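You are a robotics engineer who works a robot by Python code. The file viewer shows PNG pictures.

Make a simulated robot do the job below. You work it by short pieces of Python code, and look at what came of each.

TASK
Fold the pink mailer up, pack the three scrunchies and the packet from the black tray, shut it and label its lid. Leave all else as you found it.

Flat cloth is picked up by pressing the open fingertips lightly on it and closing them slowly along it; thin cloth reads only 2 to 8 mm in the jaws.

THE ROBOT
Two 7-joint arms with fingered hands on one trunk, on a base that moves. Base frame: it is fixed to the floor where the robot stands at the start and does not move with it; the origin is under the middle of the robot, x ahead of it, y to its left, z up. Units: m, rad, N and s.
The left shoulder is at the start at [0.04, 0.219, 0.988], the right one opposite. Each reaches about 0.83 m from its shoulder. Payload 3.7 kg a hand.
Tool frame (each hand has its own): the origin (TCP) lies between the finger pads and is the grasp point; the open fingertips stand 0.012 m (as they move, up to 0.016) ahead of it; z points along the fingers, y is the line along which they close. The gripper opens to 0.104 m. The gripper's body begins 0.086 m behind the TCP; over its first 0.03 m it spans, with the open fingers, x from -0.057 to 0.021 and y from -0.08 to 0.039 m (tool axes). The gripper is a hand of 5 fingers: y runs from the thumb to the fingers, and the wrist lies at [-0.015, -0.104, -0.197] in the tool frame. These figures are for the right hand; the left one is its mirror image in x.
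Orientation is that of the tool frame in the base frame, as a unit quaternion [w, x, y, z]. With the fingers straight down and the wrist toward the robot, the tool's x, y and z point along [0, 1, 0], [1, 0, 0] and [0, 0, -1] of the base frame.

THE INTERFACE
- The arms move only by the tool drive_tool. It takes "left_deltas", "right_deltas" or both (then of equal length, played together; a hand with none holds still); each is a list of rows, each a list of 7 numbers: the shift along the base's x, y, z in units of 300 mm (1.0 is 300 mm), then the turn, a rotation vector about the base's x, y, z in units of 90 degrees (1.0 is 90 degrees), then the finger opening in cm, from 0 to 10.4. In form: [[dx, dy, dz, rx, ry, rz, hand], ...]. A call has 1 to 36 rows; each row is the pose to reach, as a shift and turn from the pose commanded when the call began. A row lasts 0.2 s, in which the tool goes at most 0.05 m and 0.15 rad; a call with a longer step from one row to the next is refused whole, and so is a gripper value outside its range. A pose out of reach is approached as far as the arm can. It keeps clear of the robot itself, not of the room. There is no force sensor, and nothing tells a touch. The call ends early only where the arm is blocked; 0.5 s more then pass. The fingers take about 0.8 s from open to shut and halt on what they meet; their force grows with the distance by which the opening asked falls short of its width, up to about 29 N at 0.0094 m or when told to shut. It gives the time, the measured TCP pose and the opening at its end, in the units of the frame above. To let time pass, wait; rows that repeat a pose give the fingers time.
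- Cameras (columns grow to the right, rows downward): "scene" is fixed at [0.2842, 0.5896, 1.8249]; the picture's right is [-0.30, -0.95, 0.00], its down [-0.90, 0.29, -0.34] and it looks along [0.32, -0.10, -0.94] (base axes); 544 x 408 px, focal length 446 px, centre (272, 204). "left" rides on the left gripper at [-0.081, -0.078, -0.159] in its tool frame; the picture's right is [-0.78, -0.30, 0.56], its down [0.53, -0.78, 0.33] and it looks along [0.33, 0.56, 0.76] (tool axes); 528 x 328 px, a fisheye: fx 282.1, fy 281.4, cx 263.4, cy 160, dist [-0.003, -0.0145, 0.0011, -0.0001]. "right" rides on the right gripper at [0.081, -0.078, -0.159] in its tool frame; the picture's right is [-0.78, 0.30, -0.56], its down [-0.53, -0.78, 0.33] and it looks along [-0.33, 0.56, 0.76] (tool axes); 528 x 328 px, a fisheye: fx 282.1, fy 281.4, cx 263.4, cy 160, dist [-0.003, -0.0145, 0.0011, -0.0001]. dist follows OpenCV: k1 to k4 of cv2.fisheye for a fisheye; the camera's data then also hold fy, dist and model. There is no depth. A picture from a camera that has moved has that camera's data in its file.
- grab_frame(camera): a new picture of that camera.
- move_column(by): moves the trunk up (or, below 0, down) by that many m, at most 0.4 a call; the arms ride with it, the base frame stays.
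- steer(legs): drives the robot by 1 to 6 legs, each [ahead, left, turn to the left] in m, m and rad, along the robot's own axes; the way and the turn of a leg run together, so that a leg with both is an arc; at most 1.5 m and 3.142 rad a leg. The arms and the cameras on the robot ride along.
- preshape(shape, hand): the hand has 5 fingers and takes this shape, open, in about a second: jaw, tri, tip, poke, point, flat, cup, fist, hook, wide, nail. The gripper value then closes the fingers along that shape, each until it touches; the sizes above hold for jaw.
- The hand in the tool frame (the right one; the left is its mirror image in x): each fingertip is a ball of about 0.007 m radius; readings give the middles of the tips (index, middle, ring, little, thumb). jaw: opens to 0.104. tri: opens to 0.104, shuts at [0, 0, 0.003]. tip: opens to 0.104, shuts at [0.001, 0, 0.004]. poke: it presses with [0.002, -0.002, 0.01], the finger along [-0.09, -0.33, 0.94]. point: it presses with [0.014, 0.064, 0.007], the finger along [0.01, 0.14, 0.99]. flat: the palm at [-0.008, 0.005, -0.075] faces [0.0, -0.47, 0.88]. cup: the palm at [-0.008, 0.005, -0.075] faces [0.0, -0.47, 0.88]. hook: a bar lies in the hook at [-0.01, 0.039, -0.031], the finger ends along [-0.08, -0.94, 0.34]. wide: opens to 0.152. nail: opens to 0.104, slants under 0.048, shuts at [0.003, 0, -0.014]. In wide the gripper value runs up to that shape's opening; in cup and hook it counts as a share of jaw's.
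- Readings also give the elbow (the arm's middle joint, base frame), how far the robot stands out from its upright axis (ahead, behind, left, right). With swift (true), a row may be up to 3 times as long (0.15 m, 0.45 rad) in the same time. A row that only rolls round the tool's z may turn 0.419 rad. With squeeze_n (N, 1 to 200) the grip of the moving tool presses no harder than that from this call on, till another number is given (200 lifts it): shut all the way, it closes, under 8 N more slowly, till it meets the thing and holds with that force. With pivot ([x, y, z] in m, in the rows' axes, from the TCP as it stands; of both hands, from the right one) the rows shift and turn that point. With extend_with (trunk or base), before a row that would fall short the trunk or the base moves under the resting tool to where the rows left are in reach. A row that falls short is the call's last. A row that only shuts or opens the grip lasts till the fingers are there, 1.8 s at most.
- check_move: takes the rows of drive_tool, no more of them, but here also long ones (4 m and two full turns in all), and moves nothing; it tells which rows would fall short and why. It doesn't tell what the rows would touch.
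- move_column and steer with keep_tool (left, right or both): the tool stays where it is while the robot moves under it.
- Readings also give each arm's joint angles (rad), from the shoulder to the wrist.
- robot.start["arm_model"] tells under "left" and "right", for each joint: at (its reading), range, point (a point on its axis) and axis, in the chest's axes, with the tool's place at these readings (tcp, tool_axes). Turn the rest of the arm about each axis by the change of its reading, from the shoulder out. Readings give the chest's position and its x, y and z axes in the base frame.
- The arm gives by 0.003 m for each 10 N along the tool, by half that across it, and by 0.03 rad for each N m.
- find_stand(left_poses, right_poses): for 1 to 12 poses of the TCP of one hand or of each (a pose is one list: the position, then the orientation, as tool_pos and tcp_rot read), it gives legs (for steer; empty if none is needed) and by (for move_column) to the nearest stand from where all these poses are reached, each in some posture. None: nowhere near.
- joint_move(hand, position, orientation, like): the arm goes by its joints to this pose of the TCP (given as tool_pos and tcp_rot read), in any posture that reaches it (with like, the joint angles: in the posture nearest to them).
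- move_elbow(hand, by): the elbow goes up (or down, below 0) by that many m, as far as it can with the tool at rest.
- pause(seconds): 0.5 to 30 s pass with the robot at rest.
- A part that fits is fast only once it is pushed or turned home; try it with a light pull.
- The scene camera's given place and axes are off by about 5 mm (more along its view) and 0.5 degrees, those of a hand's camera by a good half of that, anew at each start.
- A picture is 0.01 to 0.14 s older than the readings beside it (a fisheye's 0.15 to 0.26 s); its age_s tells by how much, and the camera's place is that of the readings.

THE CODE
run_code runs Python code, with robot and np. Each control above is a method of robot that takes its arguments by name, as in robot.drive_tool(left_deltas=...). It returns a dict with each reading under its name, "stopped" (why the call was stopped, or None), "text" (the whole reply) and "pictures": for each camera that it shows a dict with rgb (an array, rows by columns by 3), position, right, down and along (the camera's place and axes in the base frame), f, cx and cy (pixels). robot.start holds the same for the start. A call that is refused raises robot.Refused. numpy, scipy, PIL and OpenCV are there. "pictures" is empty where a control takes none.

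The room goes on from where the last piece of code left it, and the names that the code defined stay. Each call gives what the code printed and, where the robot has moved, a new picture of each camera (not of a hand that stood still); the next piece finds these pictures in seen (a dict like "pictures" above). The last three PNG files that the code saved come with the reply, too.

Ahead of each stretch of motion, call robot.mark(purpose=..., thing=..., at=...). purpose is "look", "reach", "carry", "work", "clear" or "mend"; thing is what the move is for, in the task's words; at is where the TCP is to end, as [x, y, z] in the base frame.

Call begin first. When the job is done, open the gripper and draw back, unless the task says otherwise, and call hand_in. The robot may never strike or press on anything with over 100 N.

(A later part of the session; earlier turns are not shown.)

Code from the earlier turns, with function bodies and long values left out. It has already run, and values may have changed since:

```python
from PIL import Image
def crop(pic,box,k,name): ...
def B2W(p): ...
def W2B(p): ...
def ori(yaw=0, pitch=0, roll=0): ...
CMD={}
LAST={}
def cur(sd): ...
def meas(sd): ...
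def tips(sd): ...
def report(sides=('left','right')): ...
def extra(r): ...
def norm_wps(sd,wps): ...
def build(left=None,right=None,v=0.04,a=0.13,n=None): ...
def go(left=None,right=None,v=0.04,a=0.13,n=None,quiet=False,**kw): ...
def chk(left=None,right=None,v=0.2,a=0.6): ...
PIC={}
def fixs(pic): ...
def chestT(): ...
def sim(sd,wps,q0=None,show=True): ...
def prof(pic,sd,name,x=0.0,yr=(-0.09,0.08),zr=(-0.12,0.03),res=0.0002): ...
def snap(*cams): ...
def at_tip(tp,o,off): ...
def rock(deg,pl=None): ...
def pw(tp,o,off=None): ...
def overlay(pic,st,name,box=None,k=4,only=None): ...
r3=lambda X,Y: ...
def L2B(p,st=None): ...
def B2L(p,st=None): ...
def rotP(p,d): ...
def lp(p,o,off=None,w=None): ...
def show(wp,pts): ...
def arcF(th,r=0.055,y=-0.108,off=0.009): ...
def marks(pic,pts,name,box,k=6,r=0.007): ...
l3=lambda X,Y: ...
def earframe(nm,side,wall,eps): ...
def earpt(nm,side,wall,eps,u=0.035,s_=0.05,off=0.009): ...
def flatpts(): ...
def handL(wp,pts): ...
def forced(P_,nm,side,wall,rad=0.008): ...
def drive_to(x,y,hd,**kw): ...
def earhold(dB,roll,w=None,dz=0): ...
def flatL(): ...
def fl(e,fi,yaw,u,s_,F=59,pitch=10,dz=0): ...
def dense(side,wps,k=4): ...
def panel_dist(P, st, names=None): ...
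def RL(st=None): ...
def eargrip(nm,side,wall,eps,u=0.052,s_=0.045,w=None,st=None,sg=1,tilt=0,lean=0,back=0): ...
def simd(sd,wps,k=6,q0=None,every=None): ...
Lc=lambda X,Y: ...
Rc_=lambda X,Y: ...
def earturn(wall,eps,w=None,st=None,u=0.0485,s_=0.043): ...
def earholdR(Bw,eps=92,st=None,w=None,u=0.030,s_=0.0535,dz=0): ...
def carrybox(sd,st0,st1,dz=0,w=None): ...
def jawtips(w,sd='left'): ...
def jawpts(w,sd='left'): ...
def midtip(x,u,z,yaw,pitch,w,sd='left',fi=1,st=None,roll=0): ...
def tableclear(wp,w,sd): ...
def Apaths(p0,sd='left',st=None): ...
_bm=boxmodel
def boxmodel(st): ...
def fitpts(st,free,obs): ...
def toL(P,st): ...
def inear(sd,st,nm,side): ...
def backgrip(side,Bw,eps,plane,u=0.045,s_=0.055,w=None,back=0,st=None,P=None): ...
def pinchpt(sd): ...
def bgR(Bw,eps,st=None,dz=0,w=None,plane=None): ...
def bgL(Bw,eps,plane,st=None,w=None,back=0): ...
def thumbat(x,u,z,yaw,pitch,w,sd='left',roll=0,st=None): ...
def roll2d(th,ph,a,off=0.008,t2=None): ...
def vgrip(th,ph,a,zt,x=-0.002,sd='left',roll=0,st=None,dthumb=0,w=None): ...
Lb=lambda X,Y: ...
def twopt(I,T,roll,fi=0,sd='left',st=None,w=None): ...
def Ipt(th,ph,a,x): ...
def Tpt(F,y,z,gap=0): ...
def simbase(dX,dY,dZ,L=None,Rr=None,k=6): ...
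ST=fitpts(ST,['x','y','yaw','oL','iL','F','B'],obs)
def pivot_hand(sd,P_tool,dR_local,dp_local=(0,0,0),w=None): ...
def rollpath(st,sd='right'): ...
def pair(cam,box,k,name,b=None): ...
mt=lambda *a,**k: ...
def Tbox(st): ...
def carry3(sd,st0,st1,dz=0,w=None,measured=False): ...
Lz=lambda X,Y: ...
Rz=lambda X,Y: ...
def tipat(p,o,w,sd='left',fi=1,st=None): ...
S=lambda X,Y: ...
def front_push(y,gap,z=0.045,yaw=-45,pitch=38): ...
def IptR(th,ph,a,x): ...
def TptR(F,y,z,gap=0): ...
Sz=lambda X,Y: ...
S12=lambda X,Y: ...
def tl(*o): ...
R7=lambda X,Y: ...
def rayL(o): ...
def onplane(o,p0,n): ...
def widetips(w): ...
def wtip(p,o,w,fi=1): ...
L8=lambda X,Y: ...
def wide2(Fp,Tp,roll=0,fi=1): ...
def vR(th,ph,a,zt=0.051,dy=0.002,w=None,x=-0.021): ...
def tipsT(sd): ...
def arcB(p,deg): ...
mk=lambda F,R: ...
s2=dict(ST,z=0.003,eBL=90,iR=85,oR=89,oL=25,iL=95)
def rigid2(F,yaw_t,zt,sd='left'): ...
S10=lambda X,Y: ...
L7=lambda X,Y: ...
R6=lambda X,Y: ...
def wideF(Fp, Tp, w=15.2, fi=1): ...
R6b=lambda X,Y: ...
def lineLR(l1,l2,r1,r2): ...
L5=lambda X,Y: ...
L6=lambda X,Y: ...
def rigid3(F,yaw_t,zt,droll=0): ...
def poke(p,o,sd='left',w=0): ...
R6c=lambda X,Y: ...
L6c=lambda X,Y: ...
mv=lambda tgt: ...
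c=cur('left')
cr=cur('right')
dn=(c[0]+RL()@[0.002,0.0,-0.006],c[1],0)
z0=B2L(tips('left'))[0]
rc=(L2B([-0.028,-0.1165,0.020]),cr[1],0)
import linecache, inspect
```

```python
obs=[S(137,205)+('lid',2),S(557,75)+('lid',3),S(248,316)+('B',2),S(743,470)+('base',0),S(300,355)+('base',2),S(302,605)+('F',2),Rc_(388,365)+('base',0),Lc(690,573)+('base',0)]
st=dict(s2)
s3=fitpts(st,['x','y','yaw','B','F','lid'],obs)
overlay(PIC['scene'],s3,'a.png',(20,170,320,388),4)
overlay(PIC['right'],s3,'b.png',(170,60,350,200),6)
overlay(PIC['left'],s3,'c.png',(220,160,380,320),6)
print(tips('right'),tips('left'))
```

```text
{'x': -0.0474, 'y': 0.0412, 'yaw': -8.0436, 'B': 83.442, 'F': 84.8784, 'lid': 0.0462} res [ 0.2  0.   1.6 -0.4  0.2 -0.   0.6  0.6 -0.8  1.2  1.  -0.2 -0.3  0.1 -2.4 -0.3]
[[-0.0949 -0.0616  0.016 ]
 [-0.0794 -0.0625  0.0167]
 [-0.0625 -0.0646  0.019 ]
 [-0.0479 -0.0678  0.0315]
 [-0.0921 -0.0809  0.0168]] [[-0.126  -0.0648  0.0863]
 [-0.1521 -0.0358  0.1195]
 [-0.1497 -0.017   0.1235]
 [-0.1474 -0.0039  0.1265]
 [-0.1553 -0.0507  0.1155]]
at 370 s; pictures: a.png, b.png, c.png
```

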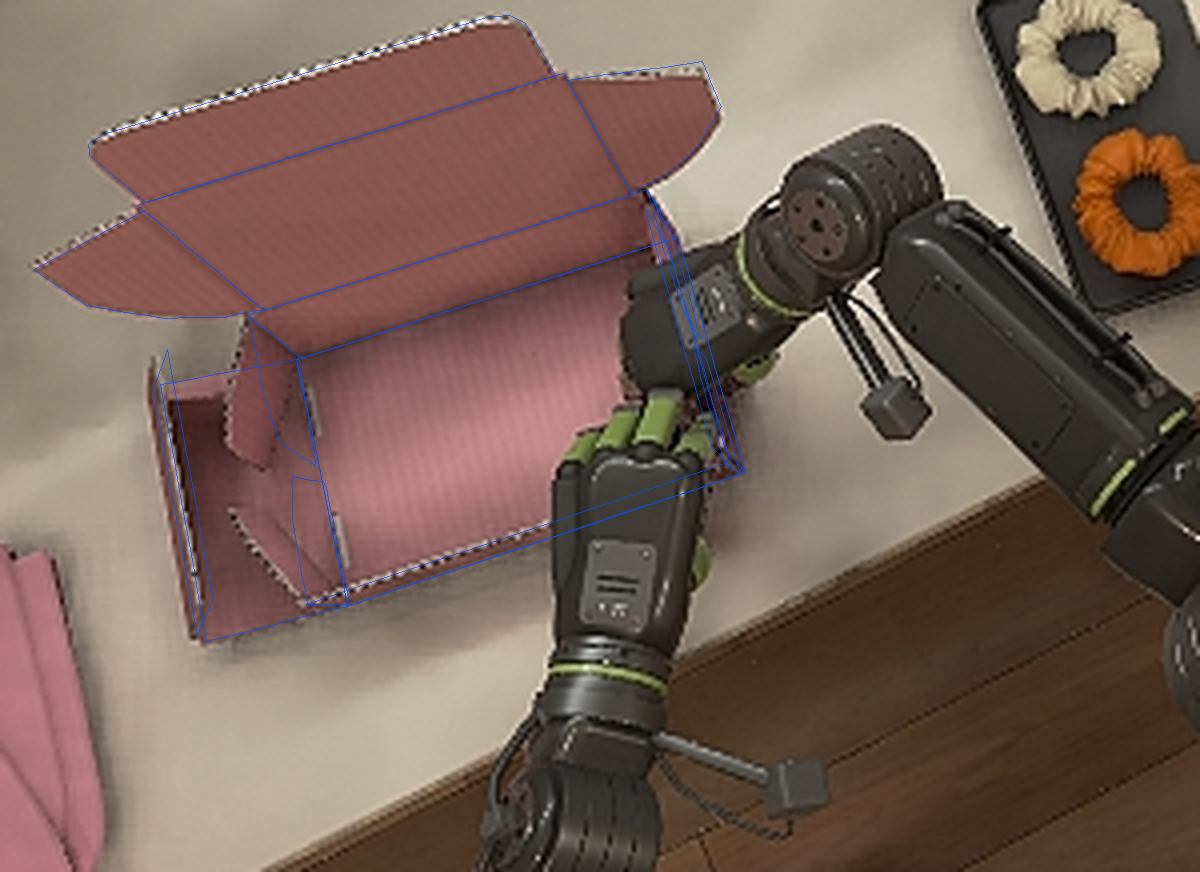

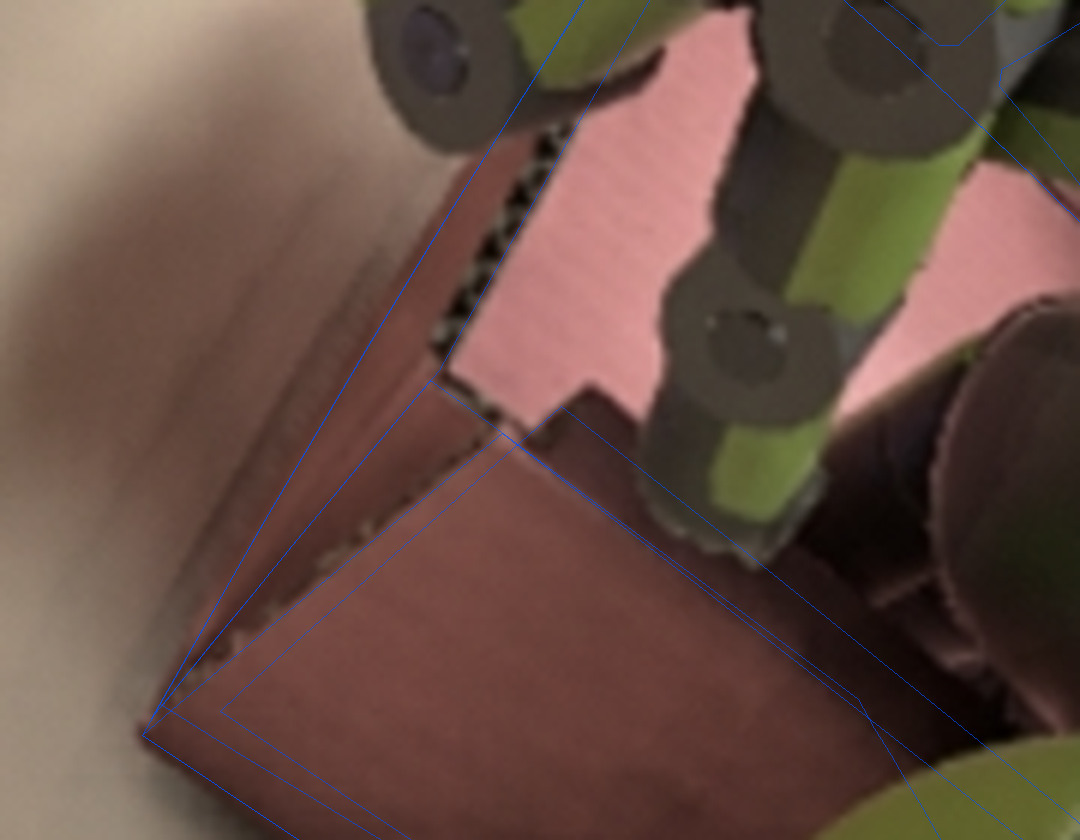

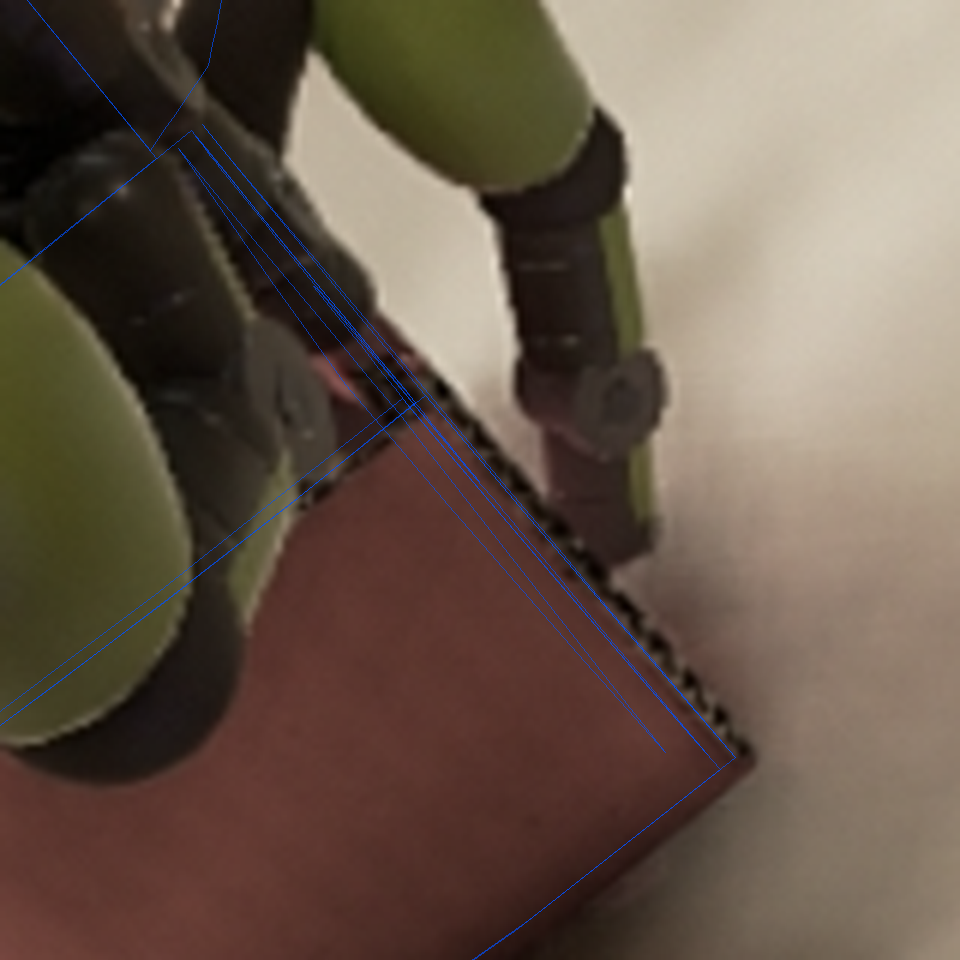

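```python
ST.update({k:s3[k] for k in ('x','y','yaw','B','F','lid')}); s2=s3
for nm,o in [('outer top front',R6c(505,430)),('spine start',R6c(528,447)),('spine inner',R6c(590,385)),('F top',R6c(437,368))]:
    a,d=rayL(o)
    print(nm,[ (x,(a+d*(x-a[0])/d[0]).round(4)) for x in (-0.0765,-0.073,-0.070)])
print([B2L(t).round(4) for t in tips('right')],B2L(tips('left')[0]).round(4))
crop(PIC['right'],(235,110,305,160),14,'a.png')
crop(PIC['left'],(255,200,315,250),16,'b.png')
crop(PIC['scene'],(160,205,225,300),10,'c.png')
```

```text
outer top front [(-0.0765, array([-0.0765, -0.1192,  0.0797])), (-0.073, array([-0.073 , -0.1083,  0.0682])), (-0.07, array([-0.07  , -0.0989,  0.0584]))]
spine start [(-0.0765, array([-0.0765, -0.1259,  0.0868])), (-0.073, array([-0.073 , -0.1158,  0.0762])), (-0.07, array([-0.07  , -0.1071,  0.0671]))]
spine inner [(-0.0765, array([-0.0765, -0.1237,  0.0935])), (-0.073, array([-0.073 , -0.1133,  0.0837])), (-0.07, array([-0.07  , -0.1044,  0.0753]))]
F top [(-0.0765, array([-0.0765, -0.0878,  0.048 ])), (-0.073, array([-0.073 , -0.0731,  0.0326])), (-0.07, array([-0.07  , -0.0604,  0.0195]))]
[array([-0.0326, -0.1084,  0.016 ]), array([-0.0172, -0.1071,  0.0167]), array([-0.0002, -0.1069,  0.019 ]), array([ 0.0147, -0.108 ,  0.0315]), array([-0.0272, -0.1271,  0.0168])] [-0.063  -0.1159  0.0863]
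at 370 s; pictures: a.png, b.png, c.png
```

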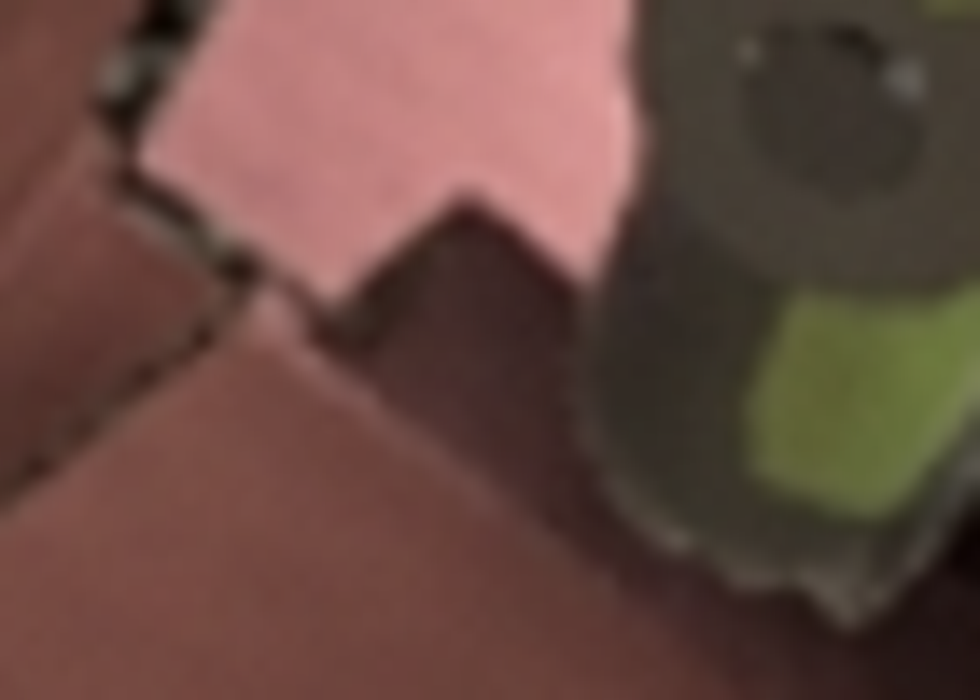

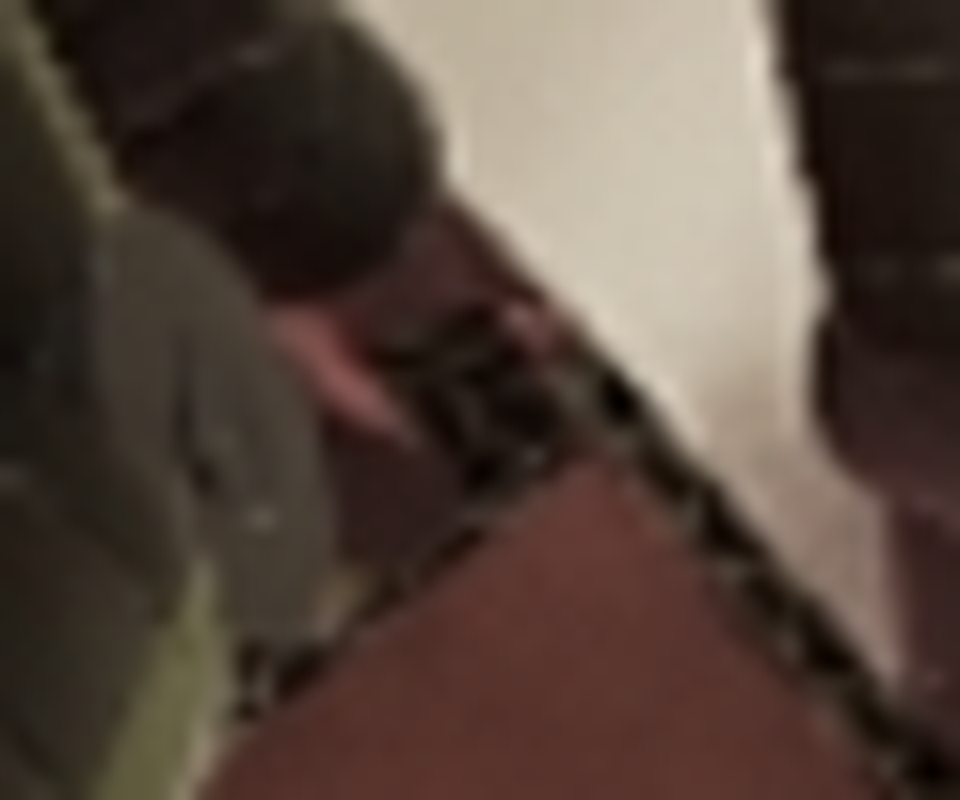

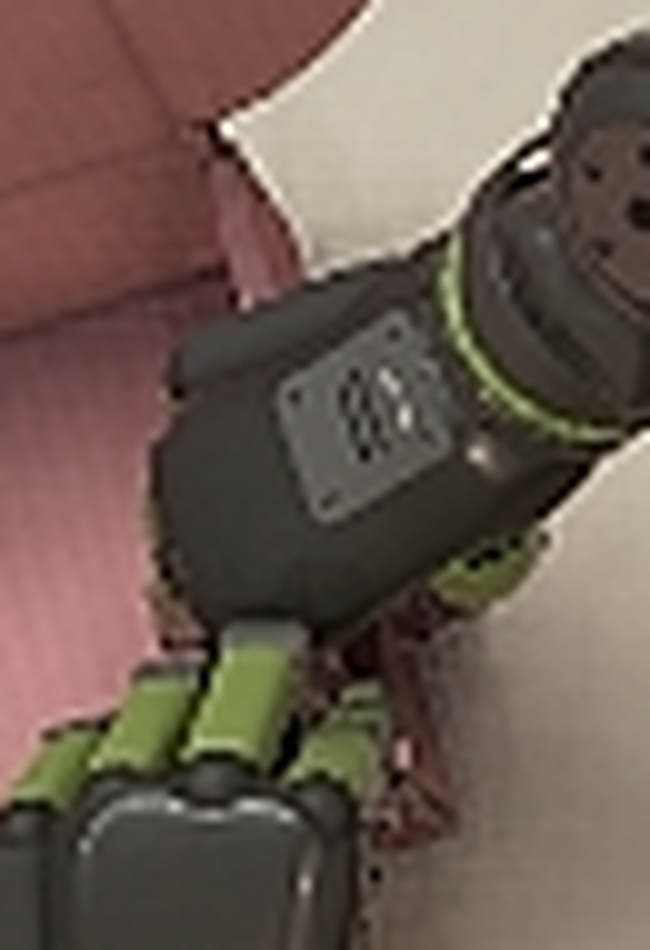

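```python
La=lambda X,Y:(PIC['left'],255+X/16-0.5,200+Y/16-0.5)
Ra=lambda X,Y:(PIC['right'],235+X/14-0.5,110+Y/14-0.5)
print('inner',tl(Ra(468,190),La(385,345)))
print('outer spine',tl(Ra(345,335),La(505,305)))
print('outer wall top',tl(Ra(262,300),La(555,345)))
print('F top corner',tl(Ra(105,150),La(598,455)))
print('base',tl(R6c(143,735),(PIC['left'],220+755/6-0.5,160+757/6-0.5)))
for c in ('left','right'): print(c,B2L(W2B(PIC[c]['position'])).round(3))
im=PIC['left']['rgb'].astype(float)[200:250,255:315]
im=255*(im/im.max())**0.5
Image.fromarray(im.astype('uint8')).resize((960,800),Image.BICUBIC).save('a.png')
```

```text
inner (array([-0.0735, -0.1138,  0.082 ]), array([0.0018, 0.0018]))
outer spine (array([-0.074 , -0.1192,  0.0794]), array([0.001, 0.001]))
outer wall top (array([-0.077 , -0.1195,  0.0781]), array([0.0013, 0.0013]))
F top corner (array([-0.0842, -0.1176,  0.0767]), array([0.0018, 0.0018]))
base (array([-0.077 , -0.1204,  0.0034]), array([0.0013, 0.0013]))
left [-0.249 -0.119  0.152]
right [-0.105 -0.209  0.174]
at 370 s; pictures: a.png
```

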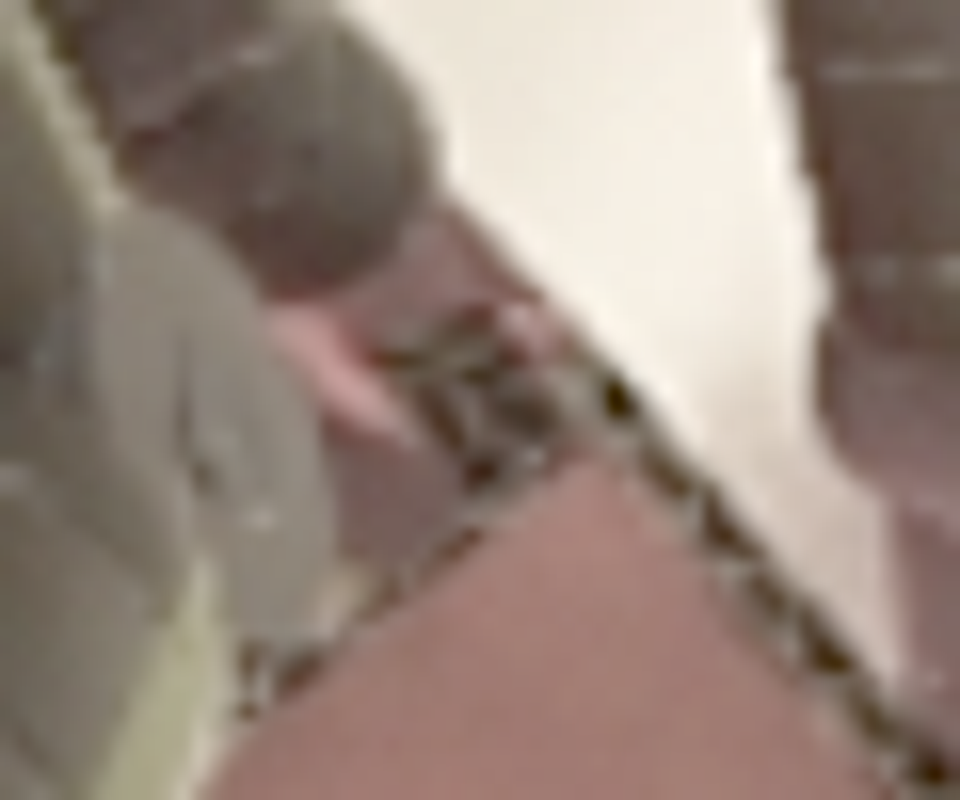

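```python
pL,RLh,_=cur('left')
tgt=pL+RL()@np.array([0,0.0015,-0.007])
robot.mark(purpose='work',thing='right inner wall of the pink mailer',at=list(map(float,B2W(tgt))))
r=go(left=[(tgt,RLh,0)],n=[3])
print([B2L(t).round(4) for t in tips('right')],B2L(tips('left')[0]).round(4))
pR,RRh,_=cur('right')
r=go(right=[(pR,RRh,0)],n=[3],squeeze_n=3)
report()
print([B2L(t).round(4) for t in tips('right')],B2L(tips('left')[0]).round(4))
snap('scene','left','right')
crop(PIC['right'],(235,110,305,160),14,'a.png')
im=PIC['left']['rgb'].astype(float)[190:250,255:325]
im=255*(im/im.max())**0.5
Image.fromarray(im.astype('uint8')).resize((70*14,60*14),Image.BICUBIC).save('b.png')
```

```text
>> left joints allow a turn about the tool's z of: [3.665, -0.524]
t 370.4 stopped None
left p [-0.1294 -0.0623  0.0854] err [-0.0028 -0.002   0.009 ] rot err [-0.7 -0.9 -0.4] w 0.0001 q [ 0.62  0.23 -0.93  1.67 -0.12 -0.61  0.74] elbow [-0.47  0.29  0.09]
[array([-0.0349, -0.1077,  0.0154]), array([-0.0168, -0.1074,  0.0167]), array([ 0.0002, -0.1072,  0.0191]), array([ 0.0147, -0.1088,  0.0317]), array([-0.0277, -0.1268,  0.0175])] [-0.0639 -0.1183  0.0836]
>> right joints allow a turn about the tool's z of: [1.571, -0.175]
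t 371.5 stopped None
right p [-0.0909 -0.0726  0.0193] err [ 0.0004  0.0023 -0.0007] rot err [0.1 0.  0. ] w 0.0089 q [ 1.18  0.27 -1.04  0.7   1.67 -1.27 -1.26] elbow [-0.37 -0.27  0.23]
t 371.5 stopped None
left p [-0.1291 -0.0612  0.0861] err [-0.0025 -0.0008  0.0097] rot err [-0.6 -0.9 -0.4] w 0.0001 q [ 0.61  0.23 -0.93  1.67 -0.13 -0.61  0.74] elbow [-0.47  0.29  0.09]
right p [-0.0909 -0.0726  0.0193] err [ 0.0004  0.0023 -0.0007] rot err [0.1 0.  0. ] w 0.0089 q [ 1.18  0.27 -1.04  0.7   1.67 -1.27 -1.26] elbow [-0.37 -0.27  0.23]
[array([-0.0336, -0.1083,  0.0155]), array([-0.0185, -0.1059,  0.0161]), array([ 0.0007, -0.1068,  0.0191]), array([ 0.0151, -0.1079,  0.032 ]), array([-0.0273, -0.1286,  0.0163])] [-0.0628 -0.1168  0.0852]
at 371 s; pictures: scene, a.png, b.png
```

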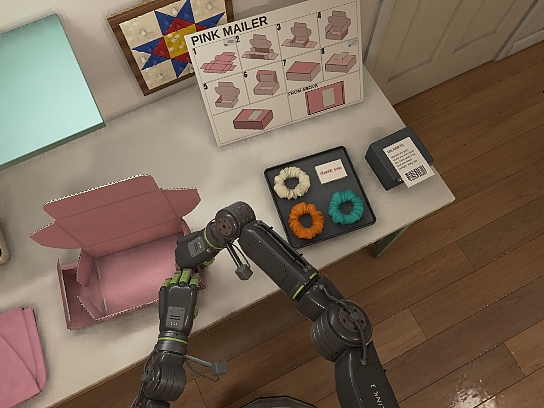

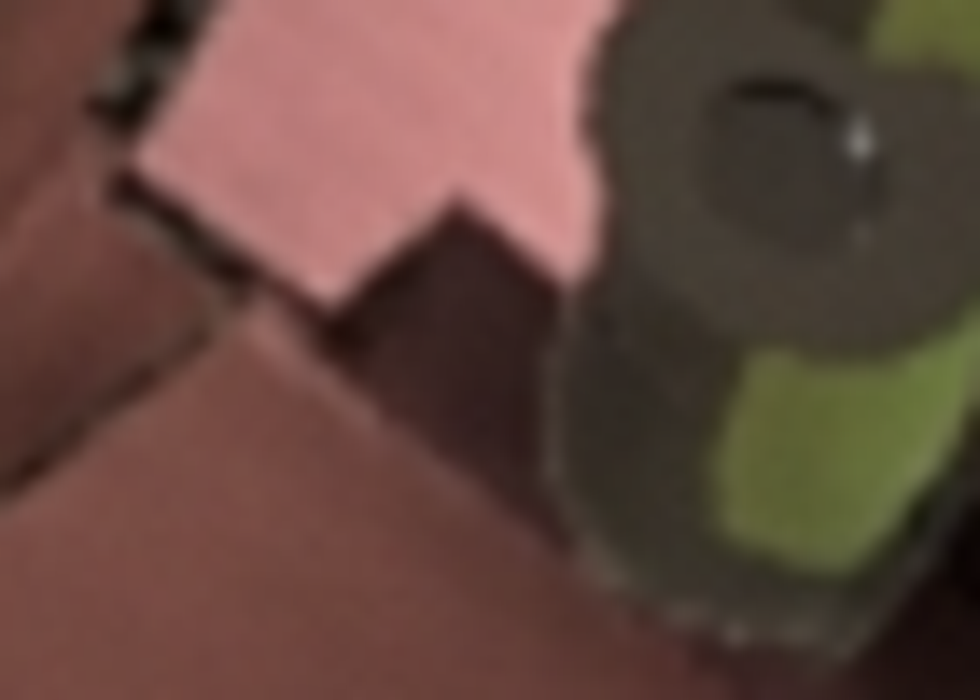

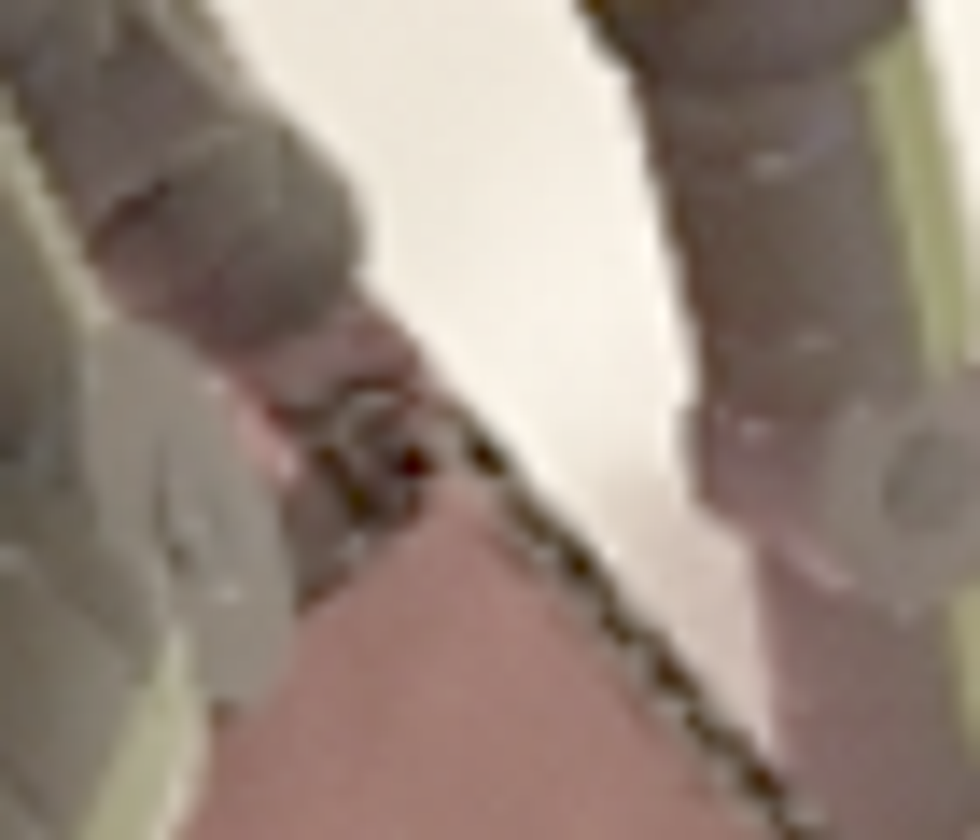

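```python
ks=sorted([k for k in linecache.cache if k.startswith('code') and k[4:].isdigit()],key=lambda k:int(k[4:]))
print(ks[-1],len(ks))
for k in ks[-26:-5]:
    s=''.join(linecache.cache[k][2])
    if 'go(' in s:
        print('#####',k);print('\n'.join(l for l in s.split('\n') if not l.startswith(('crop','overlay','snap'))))
```

```text
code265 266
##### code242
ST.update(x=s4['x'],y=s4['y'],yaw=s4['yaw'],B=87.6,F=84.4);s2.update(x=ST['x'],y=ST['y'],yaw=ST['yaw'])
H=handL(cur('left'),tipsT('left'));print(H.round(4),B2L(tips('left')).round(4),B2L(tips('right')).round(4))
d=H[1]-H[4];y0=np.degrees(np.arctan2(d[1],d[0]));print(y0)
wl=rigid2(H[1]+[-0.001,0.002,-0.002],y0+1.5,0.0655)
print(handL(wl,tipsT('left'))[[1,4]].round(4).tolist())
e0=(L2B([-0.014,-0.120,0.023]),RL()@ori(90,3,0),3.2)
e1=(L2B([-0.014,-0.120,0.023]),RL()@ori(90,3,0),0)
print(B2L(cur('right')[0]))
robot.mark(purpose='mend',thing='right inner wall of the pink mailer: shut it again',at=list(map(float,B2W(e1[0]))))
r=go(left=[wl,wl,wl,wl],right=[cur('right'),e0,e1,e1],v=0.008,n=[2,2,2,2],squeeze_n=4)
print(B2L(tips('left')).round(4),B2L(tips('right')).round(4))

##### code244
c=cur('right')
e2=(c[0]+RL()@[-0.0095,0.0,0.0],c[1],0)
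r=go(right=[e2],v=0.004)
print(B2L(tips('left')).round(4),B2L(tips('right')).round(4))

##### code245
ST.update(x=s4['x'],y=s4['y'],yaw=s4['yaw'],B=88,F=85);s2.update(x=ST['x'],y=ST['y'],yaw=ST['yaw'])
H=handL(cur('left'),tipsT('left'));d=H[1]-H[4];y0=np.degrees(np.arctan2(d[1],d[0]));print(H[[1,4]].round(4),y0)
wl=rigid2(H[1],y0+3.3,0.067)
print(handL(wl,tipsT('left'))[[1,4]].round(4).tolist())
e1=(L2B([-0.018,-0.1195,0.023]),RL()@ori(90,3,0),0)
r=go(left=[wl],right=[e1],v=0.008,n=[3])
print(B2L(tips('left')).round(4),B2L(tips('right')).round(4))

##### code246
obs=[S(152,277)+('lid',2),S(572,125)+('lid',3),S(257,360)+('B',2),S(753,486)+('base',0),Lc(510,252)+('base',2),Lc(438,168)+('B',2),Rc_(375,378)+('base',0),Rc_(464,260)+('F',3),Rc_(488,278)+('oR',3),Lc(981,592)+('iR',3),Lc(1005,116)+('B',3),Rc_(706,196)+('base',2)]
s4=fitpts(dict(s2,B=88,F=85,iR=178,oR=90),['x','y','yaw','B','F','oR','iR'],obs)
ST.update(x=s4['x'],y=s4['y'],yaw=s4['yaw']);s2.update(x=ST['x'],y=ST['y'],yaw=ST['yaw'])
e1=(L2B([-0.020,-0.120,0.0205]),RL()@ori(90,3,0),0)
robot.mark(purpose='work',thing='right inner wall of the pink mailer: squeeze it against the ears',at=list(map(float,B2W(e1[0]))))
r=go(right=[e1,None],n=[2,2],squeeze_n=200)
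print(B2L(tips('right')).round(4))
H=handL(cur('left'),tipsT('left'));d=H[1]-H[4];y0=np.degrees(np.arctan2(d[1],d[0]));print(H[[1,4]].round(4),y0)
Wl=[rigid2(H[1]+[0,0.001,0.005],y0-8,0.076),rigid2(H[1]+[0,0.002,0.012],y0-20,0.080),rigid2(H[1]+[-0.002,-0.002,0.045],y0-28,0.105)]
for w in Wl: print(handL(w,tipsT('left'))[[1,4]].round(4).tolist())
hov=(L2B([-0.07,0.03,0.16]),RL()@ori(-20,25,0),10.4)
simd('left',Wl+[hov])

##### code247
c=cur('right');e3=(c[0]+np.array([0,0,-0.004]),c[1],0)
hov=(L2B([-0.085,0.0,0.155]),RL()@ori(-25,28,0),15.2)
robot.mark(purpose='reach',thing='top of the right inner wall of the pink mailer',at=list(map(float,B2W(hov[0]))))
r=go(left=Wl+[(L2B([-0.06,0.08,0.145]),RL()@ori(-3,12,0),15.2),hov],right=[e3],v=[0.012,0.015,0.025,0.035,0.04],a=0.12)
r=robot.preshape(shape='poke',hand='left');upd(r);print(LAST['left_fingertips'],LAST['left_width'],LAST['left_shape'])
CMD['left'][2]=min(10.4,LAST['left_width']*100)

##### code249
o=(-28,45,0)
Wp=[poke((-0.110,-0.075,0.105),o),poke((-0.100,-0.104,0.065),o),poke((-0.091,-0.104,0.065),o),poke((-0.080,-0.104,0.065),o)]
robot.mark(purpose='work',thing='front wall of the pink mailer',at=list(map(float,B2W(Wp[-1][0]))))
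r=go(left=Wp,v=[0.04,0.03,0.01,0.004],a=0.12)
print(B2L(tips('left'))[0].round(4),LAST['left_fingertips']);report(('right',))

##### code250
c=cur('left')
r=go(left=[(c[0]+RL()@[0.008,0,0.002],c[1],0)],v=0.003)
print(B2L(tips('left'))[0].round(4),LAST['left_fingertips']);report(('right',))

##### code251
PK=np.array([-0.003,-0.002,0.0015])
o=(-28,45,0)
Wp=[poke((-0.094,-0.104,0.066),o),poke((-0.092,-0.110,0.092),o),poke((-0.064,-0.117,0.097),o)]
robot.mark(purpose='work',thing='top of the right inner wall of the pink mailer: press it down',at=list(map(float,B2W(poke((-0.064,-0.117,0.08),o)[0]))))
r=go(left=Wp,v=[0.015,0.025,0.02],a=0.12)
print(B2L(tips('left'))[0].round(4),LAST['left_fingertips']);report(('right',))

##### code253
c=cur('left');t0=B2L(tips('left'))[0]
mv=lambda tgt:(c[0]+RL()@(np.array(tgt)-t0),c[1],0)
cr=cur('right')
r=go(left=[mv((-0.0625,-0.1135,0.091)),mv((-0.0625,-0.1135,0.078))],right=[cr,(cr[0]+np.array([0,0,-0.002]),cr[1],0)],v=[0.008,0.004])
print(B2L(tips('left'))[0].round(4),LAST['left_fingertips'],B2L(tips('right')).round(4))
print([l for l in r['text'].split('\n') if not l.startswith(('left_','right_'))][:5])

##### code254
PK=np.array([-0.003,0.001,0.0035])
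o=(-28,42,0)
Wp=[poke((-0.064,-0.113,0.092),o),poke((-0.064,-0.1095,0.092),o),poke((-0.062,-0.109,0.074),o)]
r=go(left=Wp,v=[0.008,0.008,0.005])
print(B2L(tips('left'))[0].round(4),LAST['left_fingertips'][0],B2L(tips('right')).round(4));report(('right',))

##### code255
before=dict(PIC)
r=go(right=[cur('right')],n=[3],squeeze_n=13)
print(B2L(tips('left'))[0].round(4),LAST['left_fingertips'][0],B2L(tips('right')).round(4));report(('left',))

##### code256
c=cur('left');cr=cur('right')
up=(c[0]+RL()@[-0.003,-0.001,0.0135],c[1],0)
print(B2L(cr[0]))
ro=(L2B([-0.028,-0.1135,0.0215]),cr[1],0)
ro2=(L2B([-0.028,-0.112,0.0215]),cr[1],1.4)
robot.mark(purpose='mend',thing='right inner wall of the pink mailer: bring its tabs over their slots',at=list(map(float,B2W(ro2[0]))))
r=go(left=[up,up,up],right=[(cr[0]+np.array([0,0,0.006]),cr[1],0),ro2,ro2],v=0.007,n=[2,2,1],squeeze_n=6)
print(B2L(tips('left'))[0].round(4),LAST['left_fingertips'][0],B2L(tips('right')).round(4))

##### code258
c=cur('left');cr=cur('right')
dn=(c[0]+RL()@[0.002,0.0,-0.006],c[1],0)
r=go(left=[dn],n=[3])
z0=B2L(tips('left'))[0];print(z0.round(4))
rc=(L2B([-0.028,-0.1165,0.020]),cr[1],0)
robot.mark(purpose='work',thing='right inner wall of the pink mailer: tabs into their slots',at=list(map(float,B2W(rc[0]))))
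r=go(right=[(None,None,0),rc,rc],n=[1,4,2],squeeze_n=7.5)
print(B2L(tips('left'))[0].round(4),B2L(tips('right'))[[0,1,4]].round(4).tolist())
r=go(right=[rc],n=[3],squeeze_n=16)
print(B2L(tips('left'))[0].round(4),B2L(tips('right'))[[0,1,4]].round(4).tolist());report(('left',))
at 371 s; pictures: none, as the robot has not moved
```

```python
bef=dict(PIC)
cr=cur('right');print(B2L(cr[0]),B2L(meas('right')[0]))
Rr=RL()@ori(90,3,0)
ro=(L2B([-0.0272,-0.1145,0.0205]),Rr,1.5)
robot.mark(purpose='work',thing='right inner wall of the pink mailer: bring its tabs over their slots',at=list(map(float,B2W(ro[0]))))
r=go(right=[ro,ro],n=[3,1],squeeze_n=5)
print(B2L(tips('left'))[0].round(4),B2L(tips('right'))[[0,1,2,4]].round(4).tolist());report(('left',))
snap('scene','left','right')
def pair(A,Bq,box,k,name,g=1.0):
    ims=[]
    for P in (A,Bq):
        im=P['rgb'].astype(float)[box[1]:box[3],box[0]:box[2]]
        im=255*(im/255)**g
        ims.append(np.array(Image.fromarray(im.astype('uint8')).resize(((box[2]-box[0])*k,(box[3]-box[1])*k),Image.BICUBIC)))
    Image.fromarray(np.hstack(ims)).save(name)
pair(bef['scene'],PIC['scene'],(160,205,220,300),10,'a.png',0.7)
pair(bef['left'],PIC['left'],(255,195,305,250),12,'b.png',0.5)
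crop(PIC['right'],(170,60,350,200),6,'c.png')
```

```text
[-0.0273 -0.1211  0.02  ] [-0.0272 -0.1188  0.0193]
>> right joints allow a turn about the tool's z of: [1.571, -0.175]
t 372.8 stopped None
right p [-0.091  -0.0686  0.0198] err [-0.0007 -0.0002 -0.0007] rot err [0.1 0.2 0.2] w 0.0137 q [ 1.17  0.28 -1.04  0.73  1.66 -1.23 -1.2 ] elbow [-0.37 -0.27  0.23]
[-0.0638 -0.1171  0.0857] [[-0.0339, -0.0991, 0.0169], [-0.0173, -0.1005, 0.017], [0.0003, -0.101, 0.0194], [-0.0276, -0.1291, 0.0161]]
t 372.8 stopped None
left p [-0.1281 -0.0621  0.0871] err [-0.0014 -0.0018  0.0107] rot err [-0.7 -0.9 -0.4] w 0.0001 q [ 0.62  0.23 -0.93  1.67 -0.12 -0.61  0.74] elbow [-0.47  0.29  0.09]
at 373 s; pictures: scene, right, a.png, b.png, c.png
```

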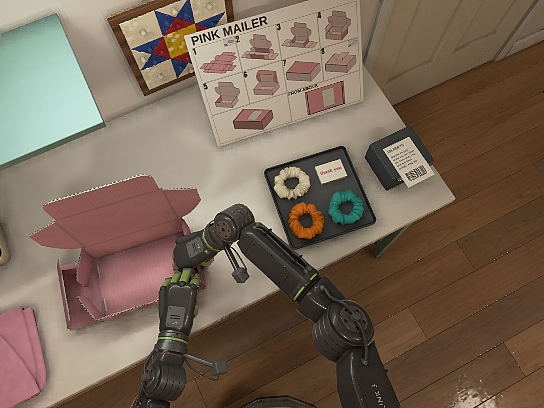

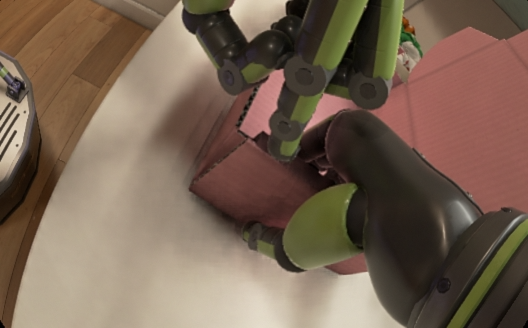

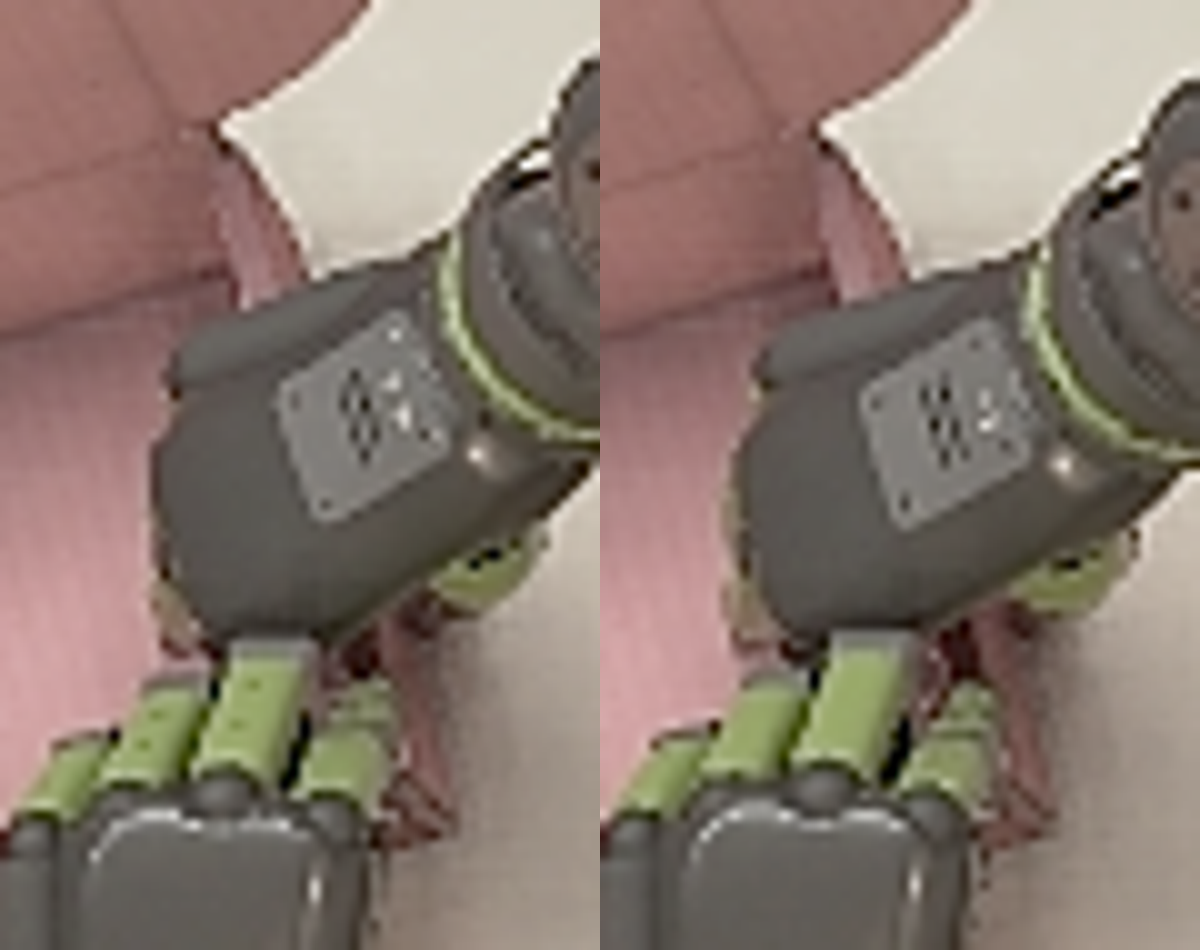

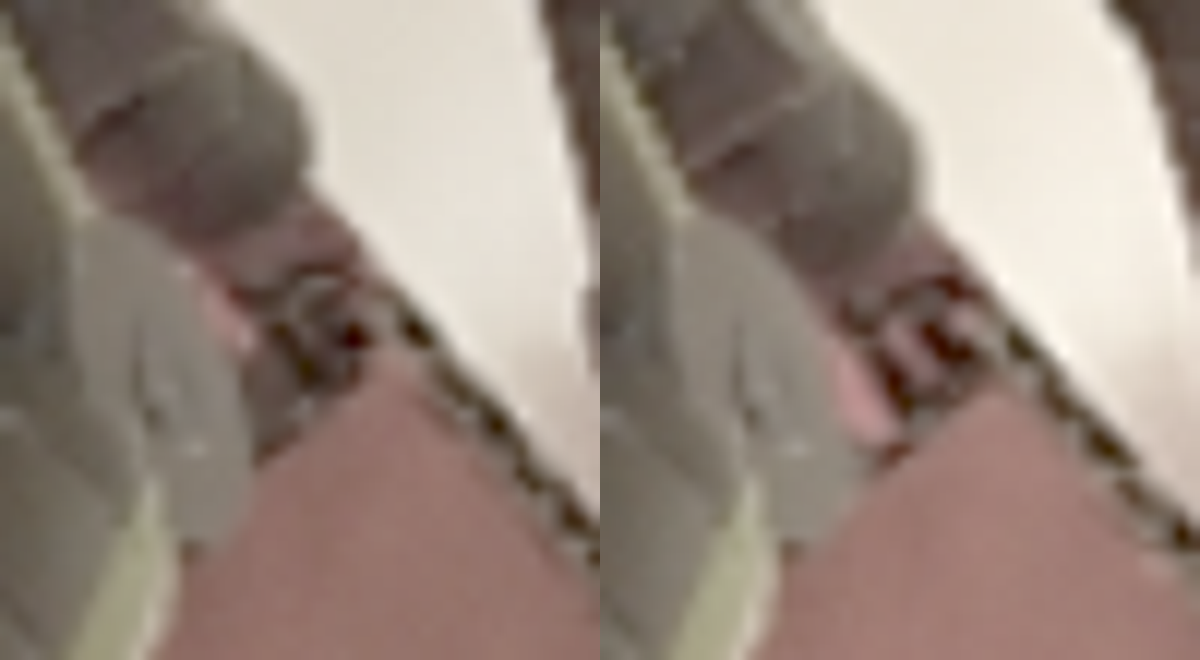

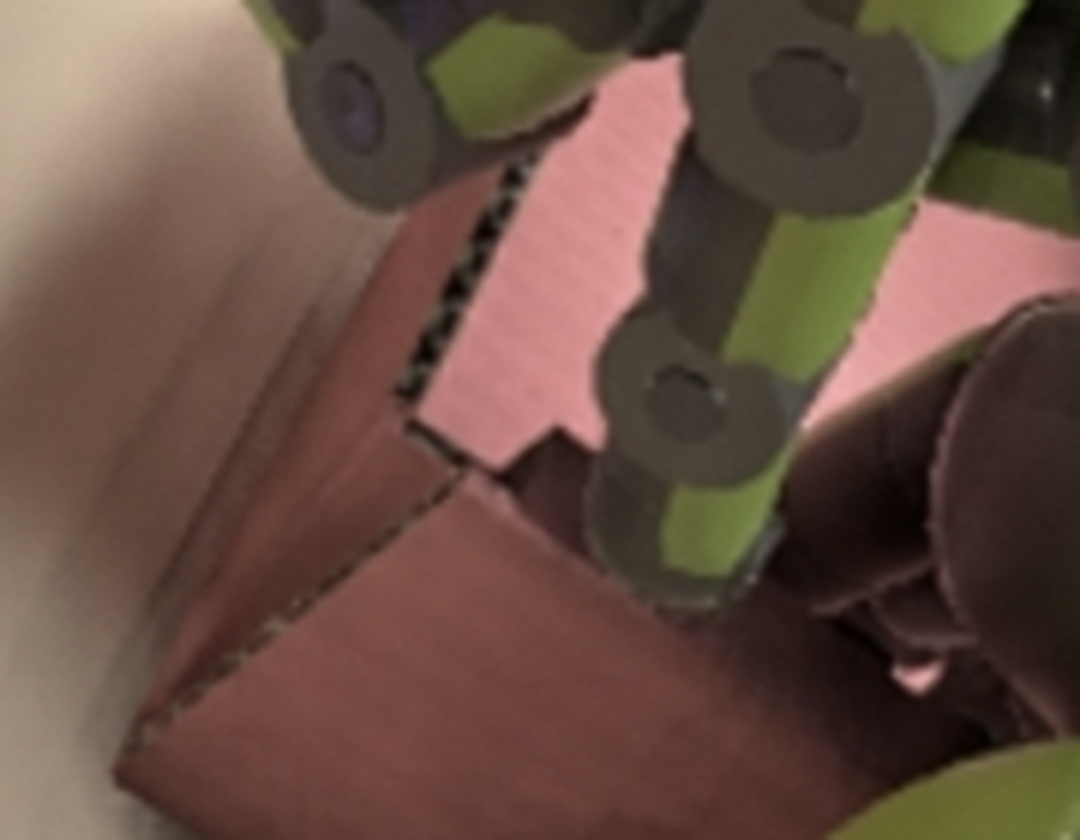

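```python
def avg(cam,n=6):
    A=[]
    for i in range(n):
        snap(cam);A.append(PIC[cam]['rgb'].astype(float))
    PIC[cam]=dict(PIC[cam],rgb=np.clip(np.mean(A,0),0,255).astype('uint8'));return PIC[cam]
avg('scene',2);avg('left',2)
pair(bef['scene'],PIC['scene'],(174,214,196,240),26,'a.png',0.7)
im=PIC['left']['rgb'].astype(float)[200:250,255:315]
im=255*(im/im.max())**0.5
Image.fromarray(im.astype('uint8')).resize((960,800),Image.BICUBIC).save('b.png')
crop(PIC['right'],(230,115,300,165),14,'c.png')
print(B2L(W2B(PIC['scene']['position'])),LAST['t'])
```

```text
[-0.2893 -0.2186  1.0659] 372.8
at 373 s; pictures: a.png, b.png, c.png
```

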